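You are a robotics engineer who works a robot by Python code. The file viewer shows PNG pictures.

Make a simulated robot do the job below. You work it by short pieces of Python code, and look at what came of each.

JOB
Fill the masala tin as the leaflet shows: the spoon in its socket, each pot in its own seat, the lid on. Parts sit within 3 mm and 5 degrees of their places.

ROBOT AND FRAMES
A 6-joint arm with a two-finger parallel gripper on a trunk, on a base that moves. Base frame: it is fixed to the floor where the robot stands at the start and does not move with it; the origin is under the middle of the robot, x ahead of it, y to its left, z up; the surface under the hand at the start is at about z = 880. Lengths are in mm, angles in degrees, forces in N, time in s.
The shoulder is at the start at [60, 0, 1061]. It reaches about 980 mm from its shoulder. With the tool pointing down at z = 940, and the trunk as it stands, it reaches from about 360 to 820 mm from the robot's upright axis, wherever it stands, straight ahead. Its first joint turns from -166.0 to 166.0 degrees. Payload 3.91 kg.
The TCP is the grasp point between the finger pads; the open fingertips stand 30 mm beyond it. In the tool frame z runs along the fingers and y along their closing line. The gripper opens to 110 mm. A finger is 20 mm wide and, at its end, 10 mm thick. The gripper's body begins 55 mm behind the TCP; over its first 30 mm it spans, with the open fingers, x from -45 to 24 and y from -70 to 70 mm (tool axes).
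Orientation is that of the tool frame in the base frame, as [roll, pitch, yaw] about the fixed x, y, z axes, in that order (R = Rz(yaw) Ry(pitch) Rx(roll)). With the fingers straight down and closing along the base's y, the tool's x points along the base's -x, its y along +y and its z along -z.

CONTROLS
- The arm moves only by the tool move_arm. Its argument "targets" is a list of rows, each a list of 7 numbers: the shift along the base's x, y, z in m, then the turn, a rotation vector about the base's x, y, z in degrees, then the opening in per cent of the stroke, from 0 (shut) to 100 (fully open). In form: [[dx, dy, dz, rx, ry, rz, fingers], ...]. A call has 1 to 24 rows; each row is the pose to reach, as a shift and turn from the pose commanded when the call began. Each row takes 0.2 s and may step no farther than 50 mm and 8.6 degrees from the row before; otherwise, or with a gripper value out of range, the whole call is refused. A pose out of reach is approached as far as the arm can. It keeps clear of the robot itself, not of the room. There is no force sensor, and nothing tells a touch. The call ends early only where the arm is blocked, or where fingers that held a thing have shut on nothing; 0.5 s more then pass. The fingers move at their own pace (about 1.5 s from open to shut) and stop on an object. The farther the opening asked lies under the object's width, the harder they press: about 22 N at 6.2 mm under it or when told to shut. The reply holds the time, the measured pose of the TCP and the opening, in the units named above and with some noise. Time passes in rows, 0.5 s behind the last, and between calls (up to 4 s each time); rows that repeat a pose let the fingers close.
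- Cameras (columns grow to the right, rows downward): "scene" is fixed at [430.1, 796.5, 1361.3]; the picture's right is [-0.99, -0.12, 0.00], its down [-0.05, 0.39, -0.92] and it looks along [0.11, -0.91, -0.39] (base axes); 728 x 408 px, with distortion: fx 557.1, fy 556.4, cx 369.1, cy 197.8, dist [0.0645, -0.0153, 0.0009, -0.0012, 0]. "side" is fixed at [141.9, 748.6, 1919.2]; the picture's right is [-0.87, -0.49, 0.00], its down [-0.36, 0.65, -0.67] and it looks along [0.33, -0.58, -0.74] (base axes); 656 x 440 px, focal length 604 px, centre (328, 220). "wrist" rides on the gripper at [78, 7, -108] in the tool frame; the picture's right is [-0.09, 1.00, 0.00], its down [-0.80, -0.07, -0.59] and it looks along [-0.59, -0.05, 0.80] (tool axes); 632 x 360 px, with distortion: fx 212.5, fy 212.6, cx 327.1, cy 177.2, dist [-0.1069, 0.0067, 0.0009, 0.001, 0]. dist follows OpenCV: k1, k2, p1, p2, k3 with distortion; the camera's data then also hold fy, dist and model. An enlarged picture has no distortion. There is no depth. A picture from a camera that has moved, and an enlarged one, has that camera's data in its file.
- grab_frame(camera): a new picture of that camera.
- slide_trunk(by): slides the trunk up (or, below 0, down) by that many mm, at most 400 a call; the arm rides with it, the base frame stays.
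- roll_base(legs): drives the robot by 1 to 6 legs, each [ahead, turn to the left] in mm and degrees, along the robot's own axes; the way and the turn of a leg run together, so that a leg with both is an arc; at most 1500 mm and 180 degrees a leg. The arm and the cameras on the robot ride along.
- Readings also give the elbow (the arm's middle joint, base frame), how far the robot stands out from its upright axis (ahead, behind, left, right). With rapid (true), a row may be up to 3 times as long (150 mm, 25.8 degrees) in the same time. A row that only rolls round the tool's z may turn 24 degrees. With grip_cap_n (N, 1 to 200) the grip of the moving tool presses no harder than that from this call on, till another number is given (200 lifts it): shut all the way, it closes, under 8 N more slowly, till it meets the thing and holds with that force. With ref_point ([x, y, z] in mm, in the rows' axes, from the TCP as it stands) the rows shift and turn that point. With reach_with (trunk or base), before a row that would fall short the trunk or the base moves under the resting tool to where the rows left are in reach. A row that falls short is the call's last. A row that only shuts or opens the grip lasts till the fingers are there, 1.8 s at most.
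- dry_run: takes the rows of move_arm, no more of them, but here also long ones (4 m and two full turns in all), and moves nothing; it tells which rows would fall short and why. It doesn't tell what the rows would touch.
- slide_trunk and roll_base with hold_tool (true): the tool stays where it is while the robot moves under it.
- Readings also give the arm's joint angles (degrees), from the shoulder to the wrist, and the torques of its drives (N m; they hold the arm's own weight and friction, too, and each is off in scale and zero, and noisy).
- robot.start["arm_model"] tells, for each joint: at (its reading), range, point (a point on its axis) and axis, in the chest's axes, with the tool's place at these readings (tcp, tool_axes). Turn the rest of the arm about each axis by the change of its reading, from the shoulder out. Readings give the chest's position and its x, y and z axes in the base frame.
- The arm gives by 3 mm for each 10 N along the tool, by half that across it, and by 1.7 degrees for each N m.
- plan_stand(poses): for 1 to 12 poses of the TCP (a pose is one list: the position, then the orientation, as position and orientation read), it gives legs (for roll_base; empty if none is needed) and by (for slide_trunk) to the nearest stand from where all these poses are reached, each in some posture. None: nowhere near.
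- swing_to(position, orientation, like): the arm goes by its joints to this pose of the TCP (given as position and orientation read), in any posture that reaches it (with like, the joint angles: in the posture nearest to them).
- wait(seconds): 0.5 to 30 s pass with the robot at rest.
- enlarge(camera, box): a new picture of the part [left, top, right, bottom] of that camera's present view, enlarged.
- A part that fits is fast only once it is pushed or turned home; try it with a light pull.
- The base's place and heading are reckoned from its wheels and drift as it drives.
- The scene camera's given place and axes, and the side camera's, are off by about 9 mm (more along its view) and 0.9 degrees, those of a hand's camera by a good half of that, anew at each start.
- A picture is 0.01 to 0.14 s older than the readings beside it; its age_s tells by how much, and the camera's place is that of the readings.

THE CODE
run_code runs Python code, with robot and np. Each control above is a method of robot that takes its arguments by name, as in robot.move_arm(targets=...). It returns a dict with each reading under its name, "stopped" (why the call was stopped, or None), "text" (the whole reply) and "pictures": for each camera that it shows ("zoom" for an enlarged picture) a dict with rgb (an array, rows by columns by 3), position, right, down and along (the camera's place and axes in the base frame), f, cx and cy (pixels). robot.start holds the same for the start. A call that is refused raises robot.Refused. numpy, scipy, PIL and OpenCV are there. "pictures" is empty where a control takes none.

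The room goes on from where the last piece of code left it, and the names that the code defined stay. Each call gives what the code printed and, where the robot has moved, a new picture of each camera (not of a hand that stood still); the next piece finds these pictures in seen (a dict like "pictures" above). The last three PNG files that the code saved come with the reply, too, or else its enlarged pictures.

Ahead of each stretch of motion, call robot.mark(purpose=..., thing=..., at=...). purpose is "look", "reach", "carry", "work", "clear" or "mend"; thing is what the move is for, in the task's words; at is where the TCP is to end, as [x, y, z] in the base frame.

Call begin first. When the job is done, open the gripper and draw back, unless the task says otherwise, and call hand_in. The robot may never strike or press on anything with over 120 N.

Request:
begin()

```text
The code runs in /workdir/runs/start0.
time_s: 0.0
position: [465.2, -16.2, 1141.5]
orientation: [180.0, 0.0, 180.0]
width: 109.9
joint angles: [2.3, 1.9, 0.0, 111.5, 0.0, 66.6, -2.3]
joint torques: [0.31, -15.89, -0.82, -10.99, -0.03, 0.01, -0.09]
elbow: [109.4, -3.9, 1458.4]
trunk travel left (down, up): [-486.0, 124.0]
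robot x, y, heading: [3.0, -1.3, 0.2]
stands out: [511.0, 260.0, 263.0, 263.0]
chest position: [1.0, 1.2, 1060.3]
chest axes: [[1.0, 0.0, -0.0001], [0.0, 1.0, 0.0], [0.0001, 0.0, 1.0]]
at 0 s; pictures: scene, wrist, side
```

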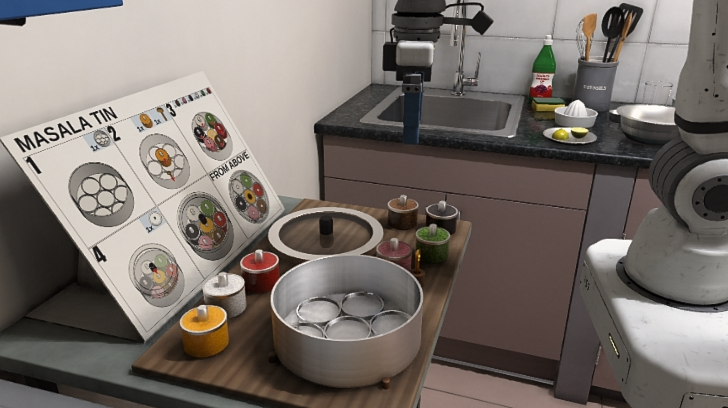

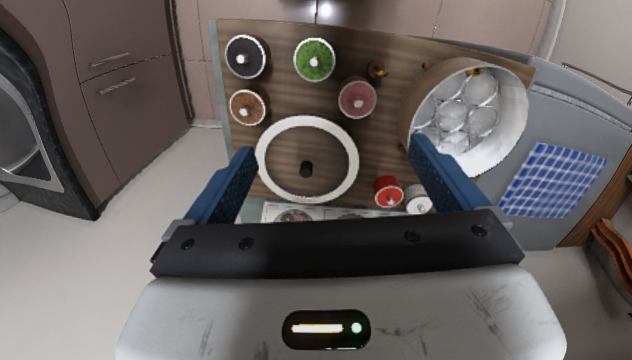

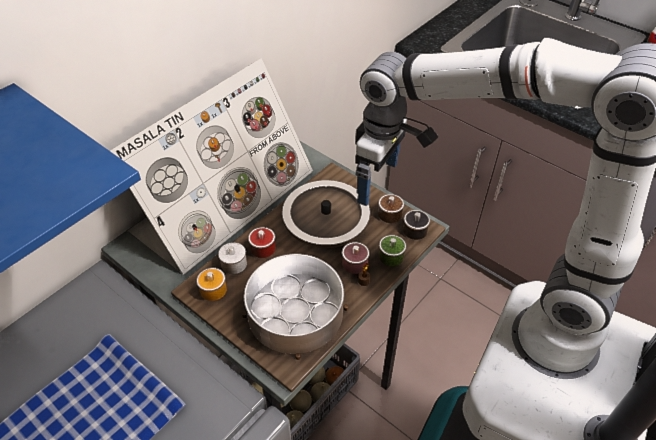

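```python
from PIL import Image
import cv2
print(robot.start.keys())
print(robot.start['arm_model'])
for k,v in robot.start['pictures'].items():
    print(k,{a:b for a,b in v.items() if a!='rgb'})
def zoom(cam,box,name=None):
    r=robot.enlarge(camera=cam,box=box)
    p=r['pictures']['zoom']
    if name: Image.fromarray(p['rgb']).save(name)
    return p
z1=zoom('scene',[0,60,290,345],'a.png')
z2=zoom('side',[105,50,325,280],'b.png')
print(z1['rgb'].shape,{a:b for a,b in z1.items() if a!='rgb'})
```

```text
dict_keys(['stopped', 'text', 'time_s', 'position', 'orientation', 'width', 'joint angles', 'joint torques', 'elbow', 'trunk travel left (down, up)', 'robot x, y, heading', 'stands out', 'chest position', 'chest axes', 'pictures', 'arm_model'])
{'at': [2.27, 1.95, 0.0, 111.46, 0.0, 66.58, -2.27], 'range': [[-164.0, 164.0], [-84.0, 118.0], [0.0, 0.0], [2.0, 147.0], [-164.0, 164.0], [-115.0, 115.0], [-172.0, 172.0]], 'point': [[59.9, 0.0, -159.8], [59.9, 0.0, 0.2], [64.0, -0.2, 120.1], [111.2, -2.1, 398.6], [234.8, -7.0, 386.3], [465.5, -16.1, 286.3], [465.5, -16.1, 216.3]], 'axis': [[0.0001, 0.0, -1.0], [0.0395, 0.9992, 0.0], [0.0, 0.0, 0.0], [0.0395, 0.9992, 0.0], [0.917, -0.0363, -0.3973], [0.0395, 0.9992, 0.0], [0.0001, 0.0, -1.0]], 'slides': [False, False, False, False, False, False, False], 'tcp': [465.6, -16.1, 81.3], 'tool_axes': [[-1.0, -0.0001, -0.0001], [-0.0001, 1.0, 0.0], [0.0001, 0.0, -1.0]]}
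scene {'position': array([ 430.1,  796.5, 1361.3]), 'right': array([-0.9931, -0.117 ,  0.    ]), 'down': array([-0.0461,  0.3917, -0.9189]), 'along': array([ 0.1075, -0.9126, -0.3944]), 'f': 557.1, 'cx': 369.1, 'cy': 197.8, 'fy': 556.4, 'dist': array([ 0.0645, -0.0153,  0.0009, -0.0012,  0.    ]), 'model': 'radial', 'age_s': 0.028}
wrist {'position': array([ 387.6,   -9.8, 1250.9]), 'right': array([ 9.020e-02,  9.959e-01, -8.000e-04]), 'down': array([ 0.8015, -0.0722,  0.5936]), 'along': array([ 0.5911, -0.0542, -0.8048]), 'f': 212.5, 'cx': 327.1, 'cy': 177.2, 'fy': 212.6, 'dist': array([-0.1069,  0.0067,  0.0009,  0.001 ,  0.    ]), 'model': 'radial', 'age_s': 0.031}
side {'position': array([ 141.9,  748.6, 1919.2]), 'right': array([-0.8733, -0.4872,  0.    ]), 'down': array([-0.3624,  0.6495, -0.6684]), 'along': array([ 0.3257, -0.5837, -0.7438]), 'f': 604.4, 'cx': 328.0, 'cy': 220.0, 'age_s': 0.041}
(409, 728, 3) {'position': array([ 430.1,  796.5, 1361.3]), 'right': array([-0.9931, -0.117 ,  0.    ]), 'down': array([-0.0461,  0.3917, -0.9189]), 'along': array([ 0.1075, -0.9126, -0.3944]), 'f': 802.6, 'cx': 541.0, 'cy': 197.7, 'age_s': 0.028}
at 0 s; pictures: a.png, b.png
```

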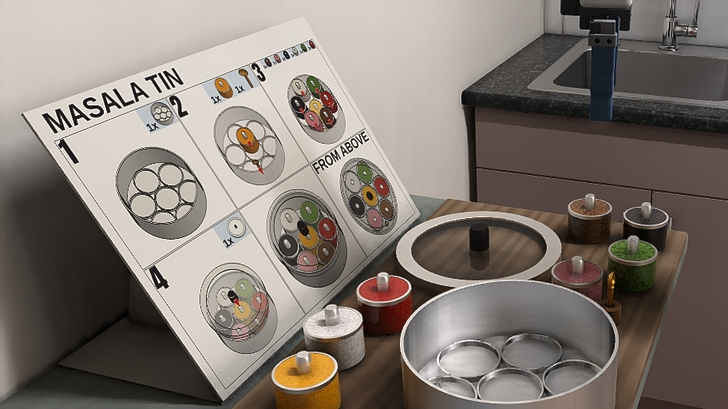

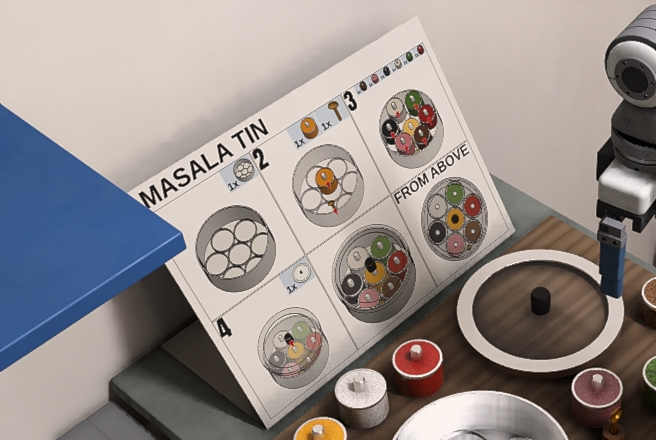

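```python
z=zoom('side',[250,130,315,195],'a.png')
z=zoom('side',[185,90,250,180],'b.png')
z=zoom('scene',[205,150,285,235],'c.png')
```

```text
at 0 s; pictures: a.png, b.png, c.png
```

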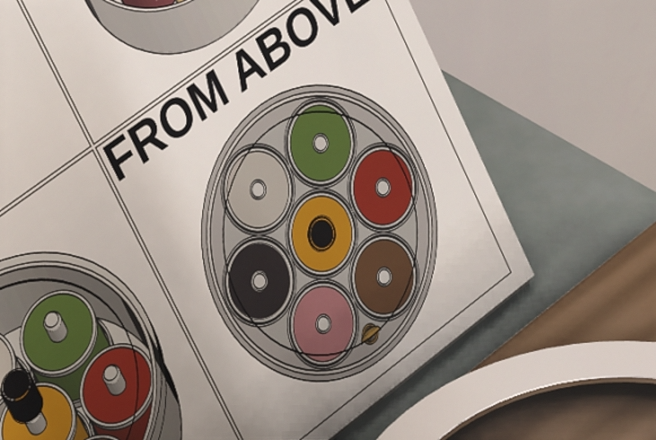

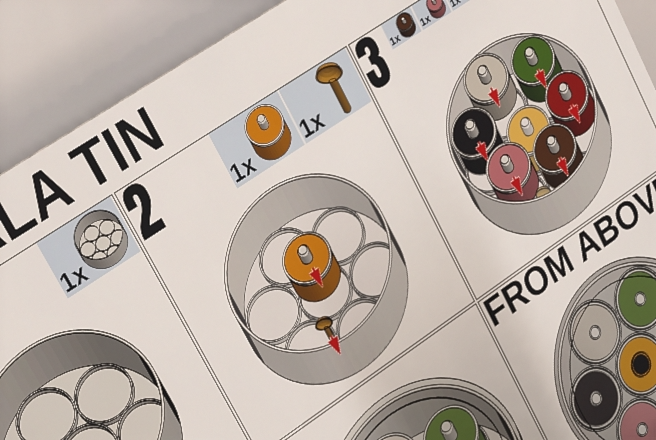

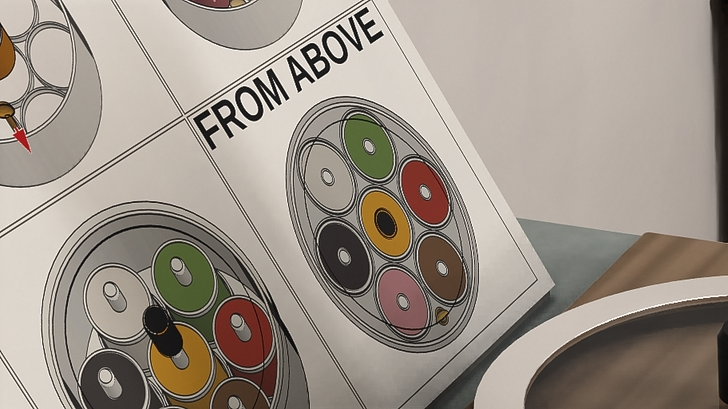

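```python
z=zoom('scene',[110,95,210,200],'a.png')
z=zoom('scene',[160,80,245,170],'b.png')
z=zoom('scene',[165,180,245,270],'c.png')
```

```text
at 0 s; pictures: a.png, b.png, c.png
```

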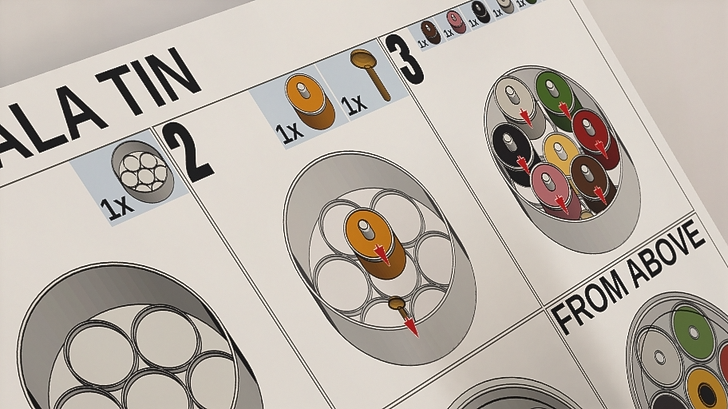

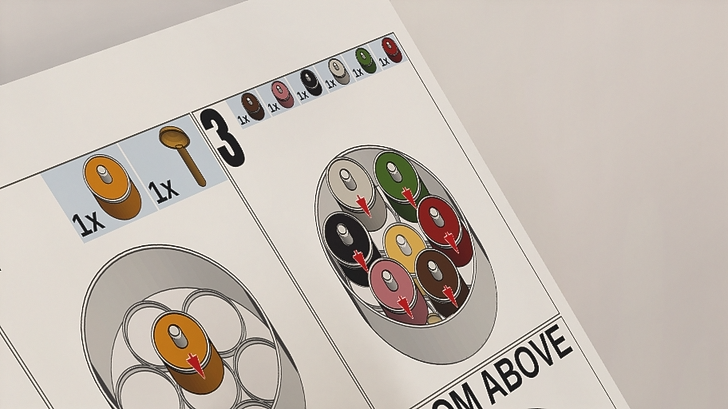

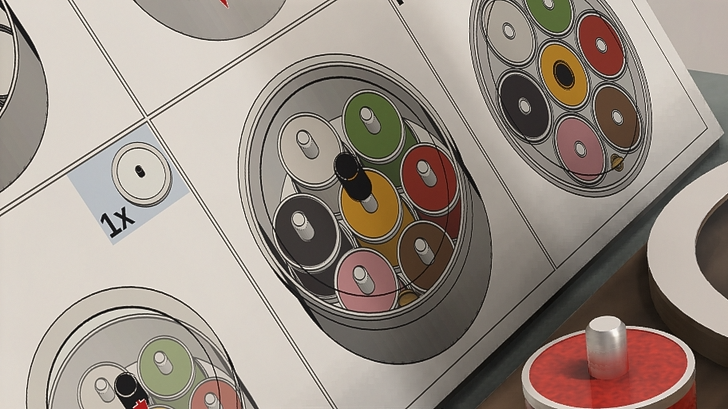

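```python
z=zoom('side',[225,245,365,365],'a.png')
z=zoom('scene',[360,185,480,290],'b.png')
z=zoom('wrist',[390,45,540,185],'c.png')
```

```text
at 0 s; pictures: a.png, b.png, c.png
```

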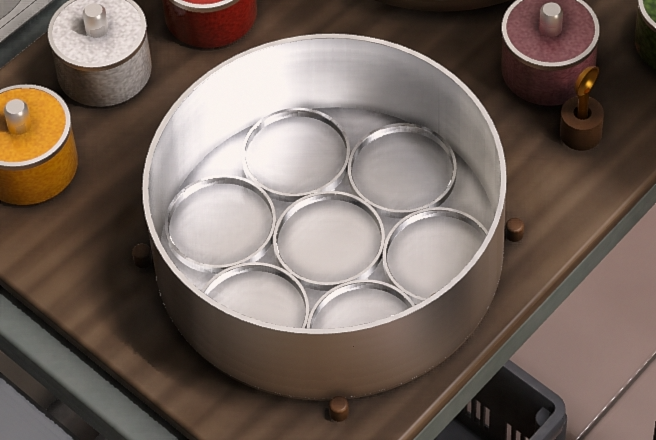

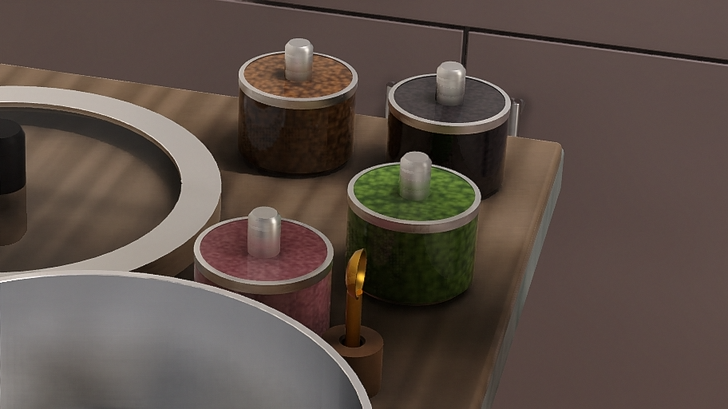

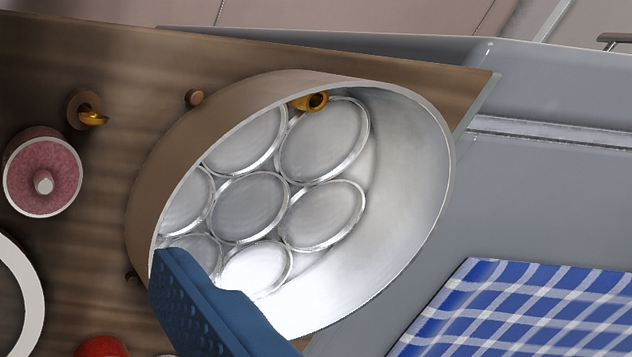

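```python
Z={}
Z['w1']=zoom('wrist',[215,25,345,130],'a.png')
Z['w2']=zoom('wrist',[325,50,435,125],'b.png')
Z['w3']=zoom('wrist',[245,105,445,220],'c.png')
for k in Z: print(k,{a:b for a,b in Z[k].items() if a!='rgb'})
```

```text
w1 {'position': array([ 387.6,   -9.8, 1250.9]), 'right': array([ 9.020e-02,  9.959e-01, -8.000e-04]), 'down': array([ 0.8015, -0.0722,  0.5936]), 'along': array([ 0.5911, -0.0542, -0.8048]), 'f': 623.3, 'cx': 471.4, 'cy': 496.8, 'age_s': 0.031}
w2 {'position': array([ 387.6,   -9.8, 1250.9]), 'right': array([ 9.020e-02,  9.959e-01, -8.000e-04]), 'down': array([ 0.8015, -0.0722,  0.5936]), 'along': array([ 0.5911, -0.0542, -0.8048]), 'f': 894.5, 'cx': 76.0, 'cy': 578.4, 'age_s': 0.031}
w3 {'position': array([ 387.6,   -9.8, 1250.9]), 'right': array([ 9.020e-02,  9.959e-01, -8.000e-04]), 'down': array([ 0.8015, -0.0722,  0.5936]), 'along': array([ 0.5911, -0.0542, -0.8048]), 'f': 631.7, 'cx': 257.9, 'cy': 225.3, 'age_s': 0.031}
at 0 s; pictures: a.png, b.png, c.png
```

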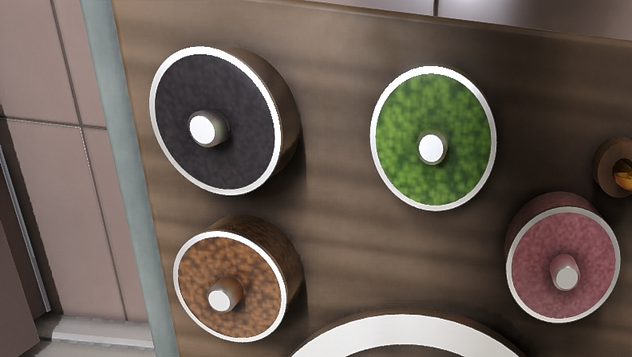

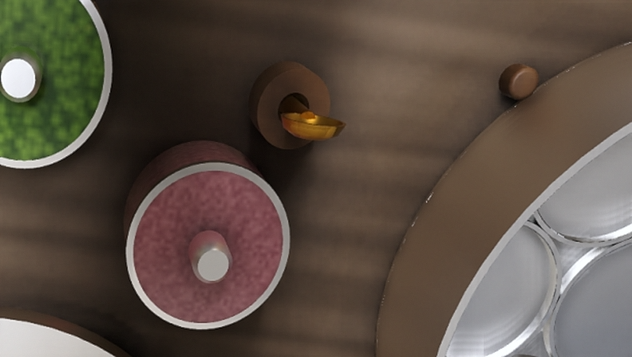

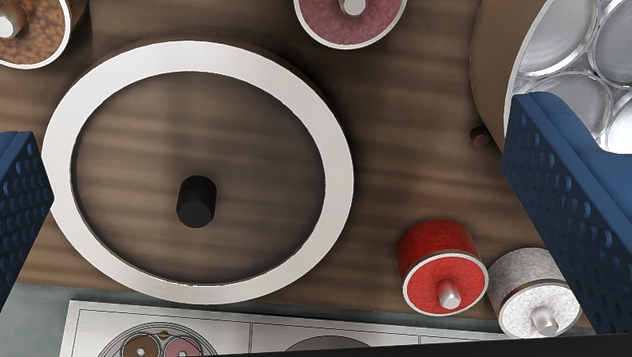

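```python
Z['sp_side']=zoom('side',[335,250,400,295],'a.png')
Z['sp_scene']=zoom('scene',[390,243,450,293],'b.png')
Z['lid_scene']=zoom('scene',[262,195,390,270],'c.png')
for k in Z: print(k,Z[k]['f'])
```

```text
w1 623.3
w2 894.5
w3 631.7
sp_side 5910.1
sp_scene 4561.2
lid_scene 3037.4
at 0 s; pictures: a.png, b.png, c.png
```

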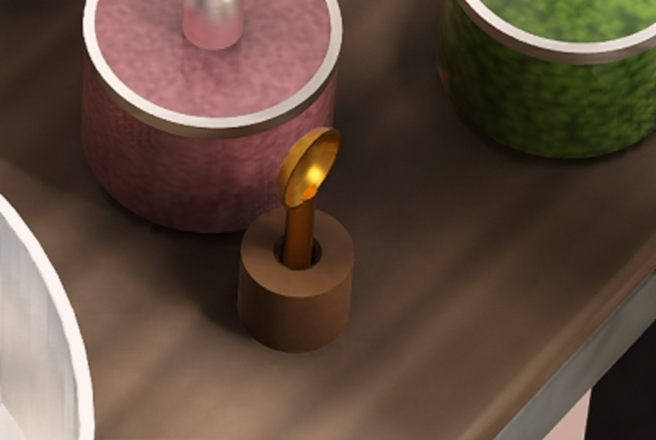

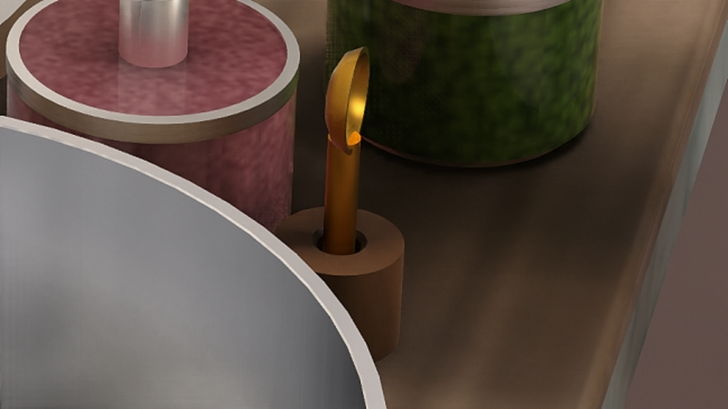

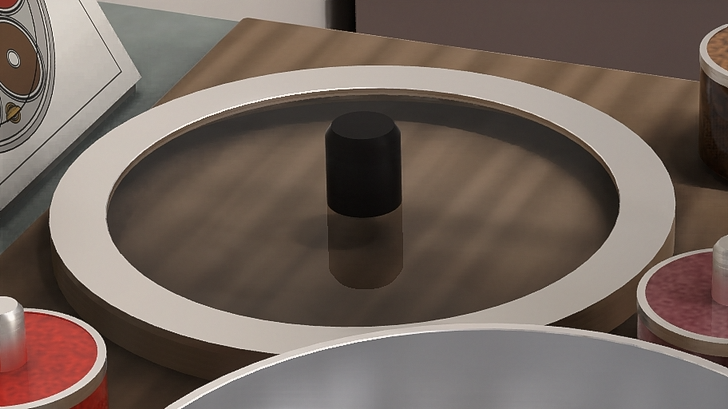

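```python
def cam_of(p):
    return dict(C=np.array(p['position'],float),R=np.array([p['right'],p['down'],p['along']],float),f=p['f'],cx=p['cx'],cy=p['cy'])
SZ={'scene':(728,408),'side':(656,440),'wrist':(632,360)}
def mosaic(cam,box,s=6.0):
    W,H=SZ[cam]
    tw,th=W/s*0.98,H/s*0.98
    nx=max(1,int(np.ceil((box[2]-box[0]-tw)/(tw*0.85)))+1); ny=max(1,int(np.ceil((box[3]-box[1]-th)/(th*0.85)))+1)
    tiles=[]
    for y in np.linspace(box[1],max(box[1],box[3]-th),ny):
        for x in np.linspace(box[0],max(box[0],box[2]-tw),nx):
            tiles.append(zoom(cam,[int(x),int(y),min(W,int(x+tw)),min(H,int(y+th))]))
    f={'scene':557.1,'side':604.4,'wrist':212.5}[cam]*s
    x0=min((0-t['cx'])/t['f'] for t in tiles); x1=max((t['rgb'].shape[1]-t['cx'])/t['f'] for t in tiles)
    y0=min((0-t['cy'])/t['f'] for t in tiles); y1=max((t['rgb'].shape[0]-t['cy'])/t['f'] for t in tiles)
    cx,cy=-x0*f,-y0*f; w,h=int((x1-x0)*f),int((y1-y0)*f)
    acc=np.zeros((h,w,3),np.float32); wt=np.zeros((h,w),np.float32)
    for t in tiles:
        k=f/t['f']
        # continuous coords: pixel centre at i+0.5
        M=np.array([[k,0,cx-k*t['cx']+0.5*k-0.5],[0,k,cy-k*t['cy']+0.5*k-0.5]])
        m=np.zeros(t['rgb'].shape[:2],np.float32); m[2:-2,2:-2]=1
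        mm=cv2.warpAffine(m,M,(w,h)); acc+=cv2.warpAffine(t['rgb'].astype(np.float32),M,(w,h))*mm[...,None]; wt+=mm
    c=cam_of(tiles[0]); c.update(f=f,cx=cx,cy=cy,rgb=(acc/np.maximum(wt,1e-6)[...,None]).clip(0,255).astype(np.uint8),cam=cam)
    c['C']=np.mean([t['position'] for t in tiles],0)
    return c
def save(a,n): Image.fromarray(a).save(n)
Lside=mosaic('side',[110,55,320,275])
Lscene=mosaic('scene',[0,65,290,345])
print(Lside['rgb'].shape,Lscene['rgb'].shape)
save(Lside['rgb'],'a.png'); save(Lscene['rgb'],'b.png')
```

```text
(1325, 1260, 3) (1672, 1709, 3)
at 0 s; pictures: a.png, b.png
```

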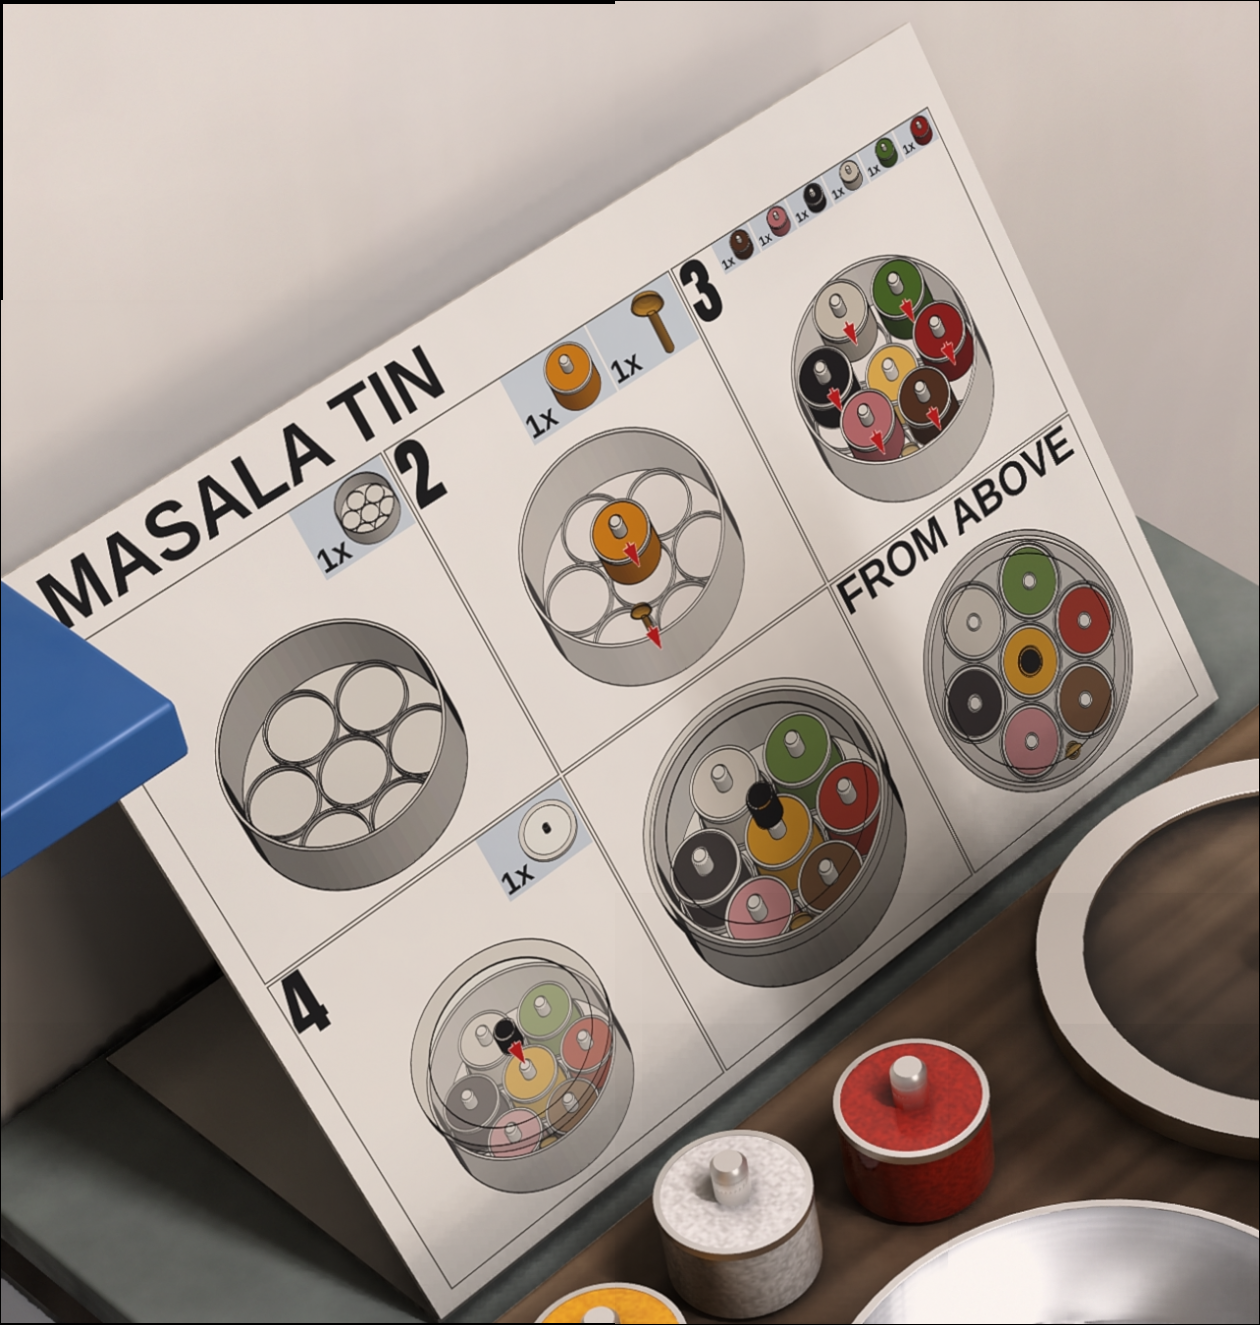

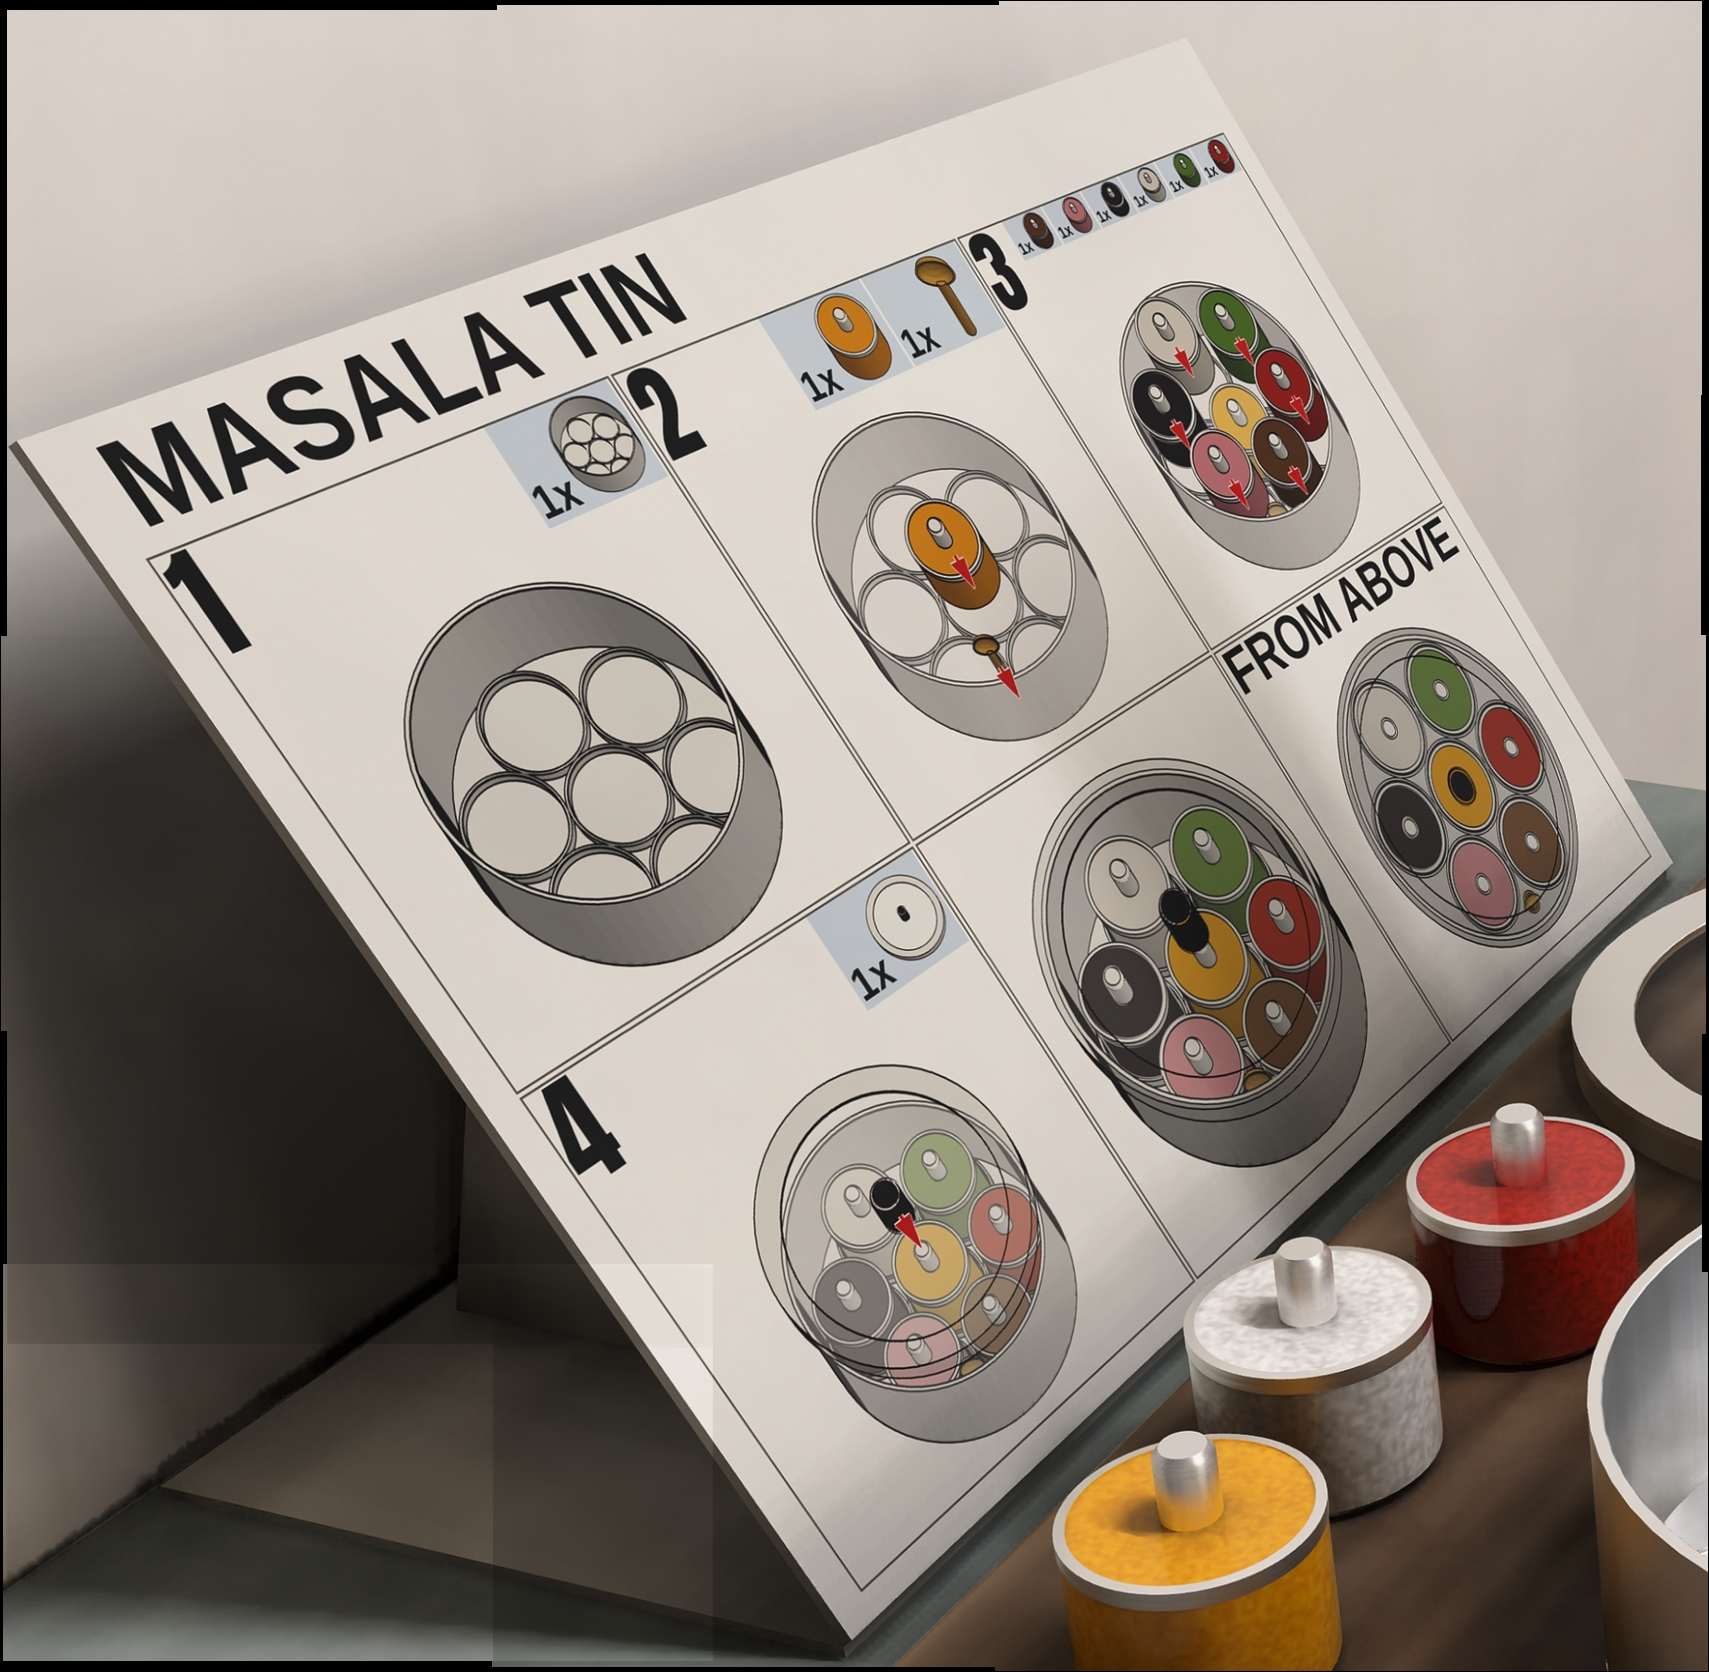

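```python
Wl,Hl=2400,1400
H1=cv2.getPerspectiveTransform(np.float32([[147,559],[1224,133],[1651,856],[862,1590]]),np.float32([[0,0],[Wl,0],[Wl,Hl],[0,Hl]]))
r1=cv2.warpPerspective(Lscene['rgb'],H1,(Wl,Hl),flags=cv2.INTER_CUBIC)
H2=cv2.getPerspectiveTransform(np.float32([[268,985],[928,107],[1198,695],[452,1289]]),np.float32([[0,Hl/2],[Wl,0],[Wl,Hl],[0,Hl]]))
r2=cv2.warpPerspective(Lside['rgb'],H2,(Wl,Hl),flags=cv2.INTER_CUBIC)
save(cv2.resize(r2,(1600,933),interpolation=cv2.INTER_AREA),'a.png')
save(cv2.resize(r2[700:,1600:],None,fx=1.5,fy=1.5,interpolation=cv2.INTER_CUBIC),'b.png')
save(cv2.resize(r1[:700,800:1600],None,fx=1.5,fy=1.5,interpolation=cv2.INTER_CUBIC),'c.png')
```

```text
at 0 s; pictures: a.png, b.png, c.png
```

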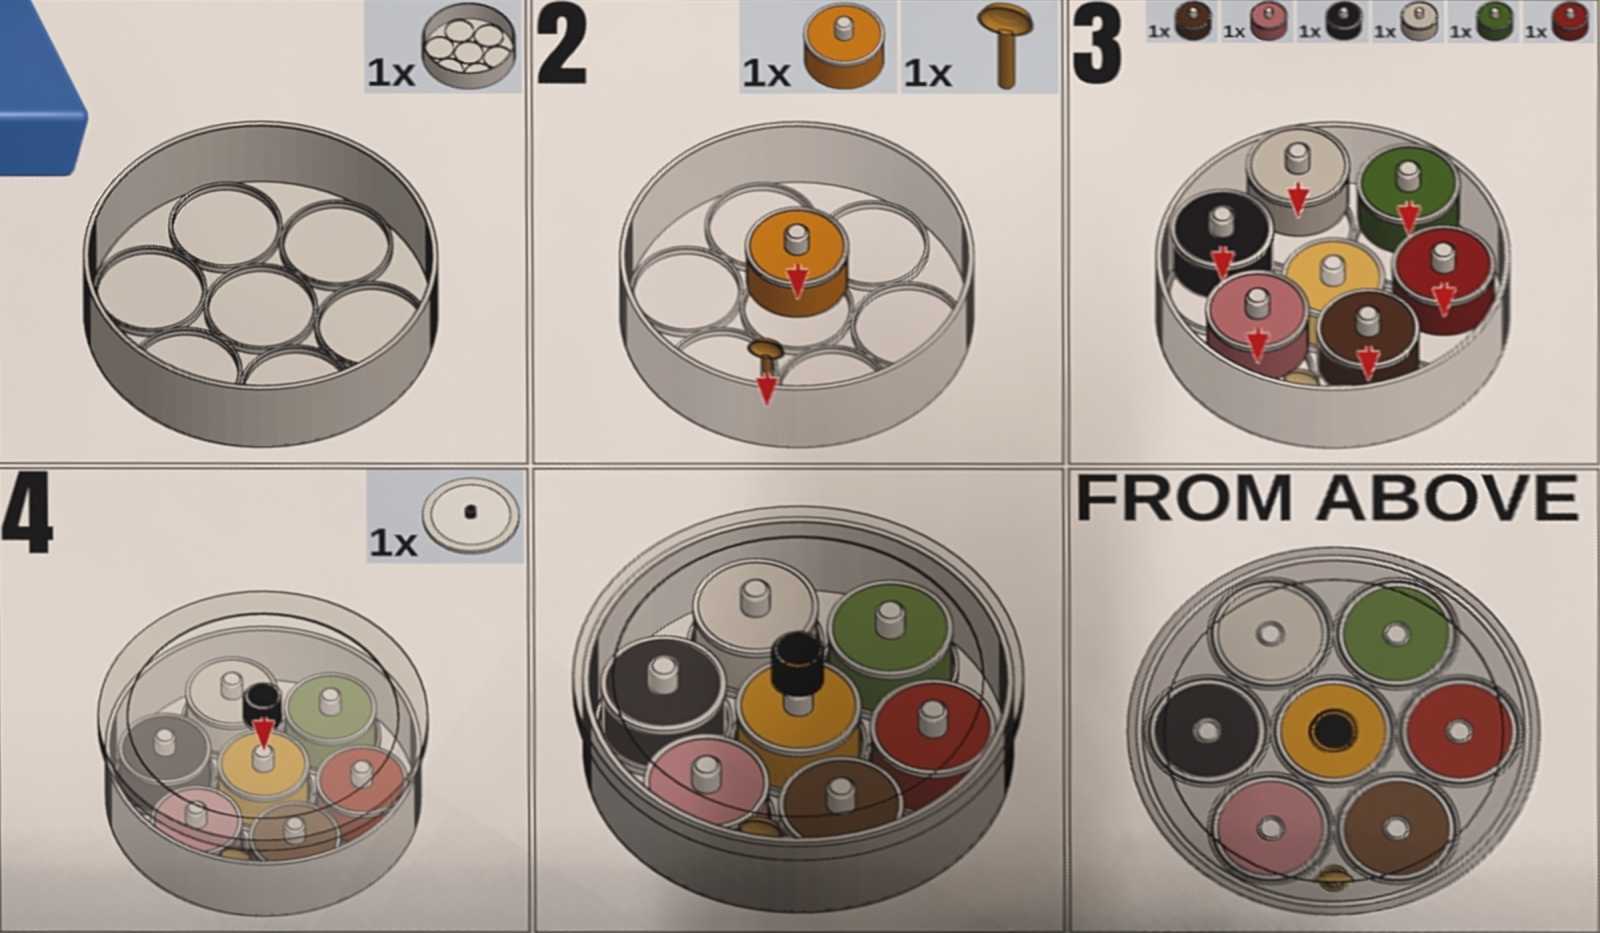

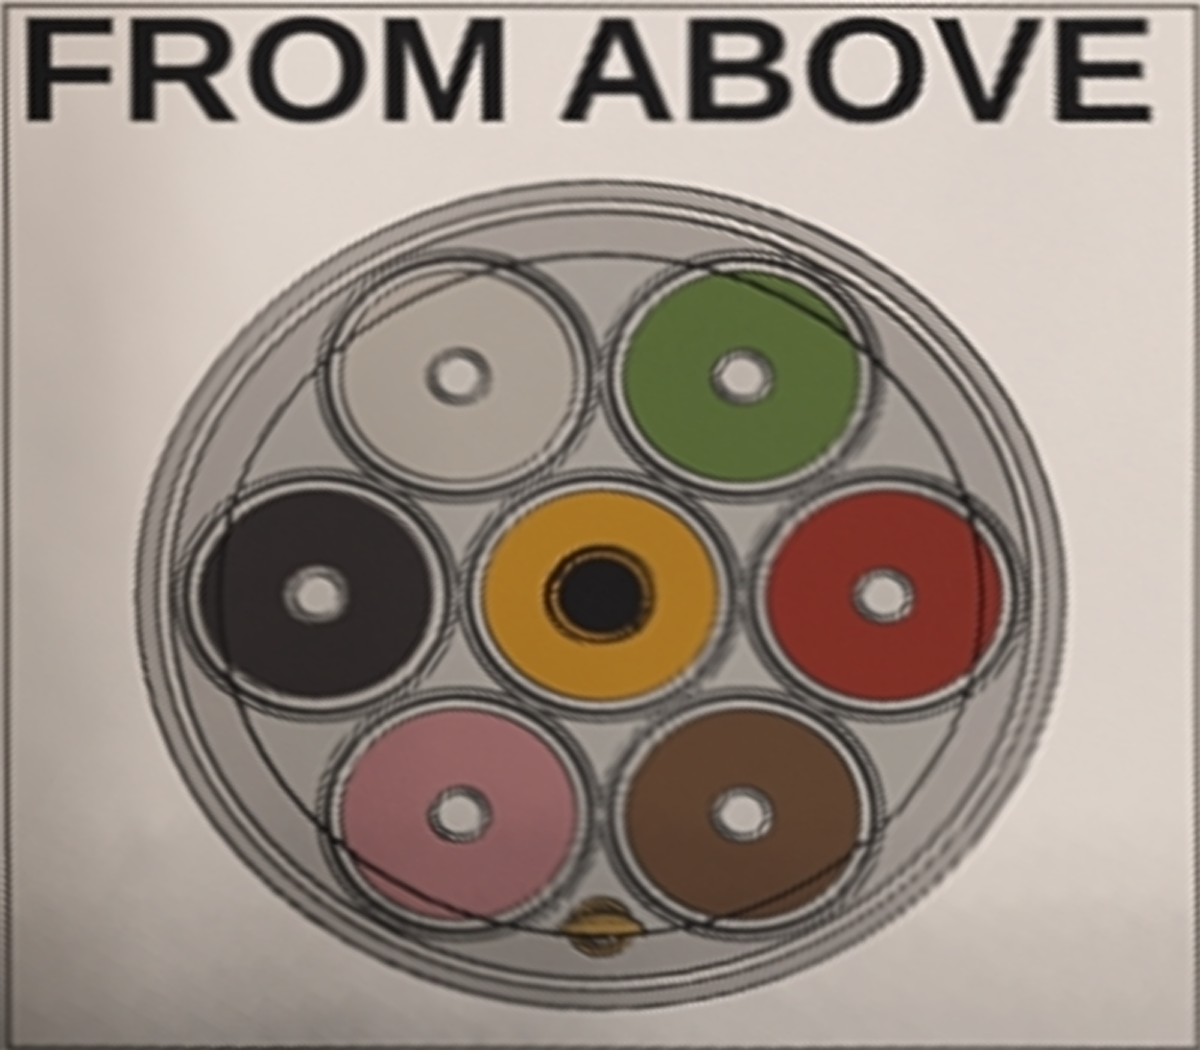

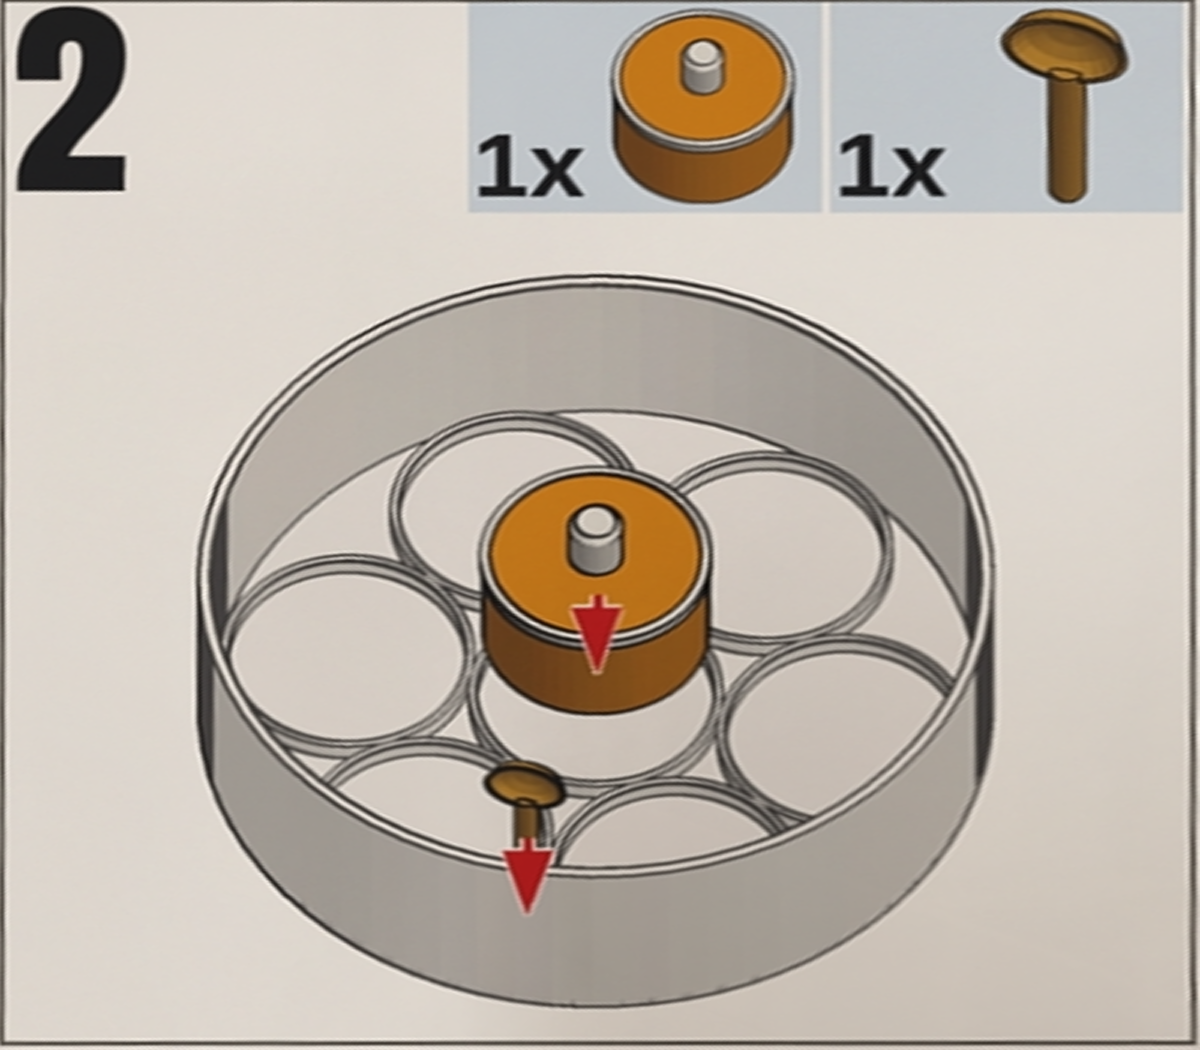

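```python
Mside=mosaic('side',[165,130,455,395])
Mscene=mosaic('scene',[165,180,480,405])
Mw0=mosaic('wrist',[205,10,545,235])
print(Mside['rgb'].shape,Mscene['rgb'].shape,Mw0['rgb'].shape)
save(Mside['rgb'],'a.png'); save(Mscene['rgb'],'b.png'); save(Mw0['rgb'],'c.png')
```

```text
(1595, 1740, 3) (1343, 1886, 3) (1799, 2741, 3)
at 0 s; pictures: a.png, b.png
```

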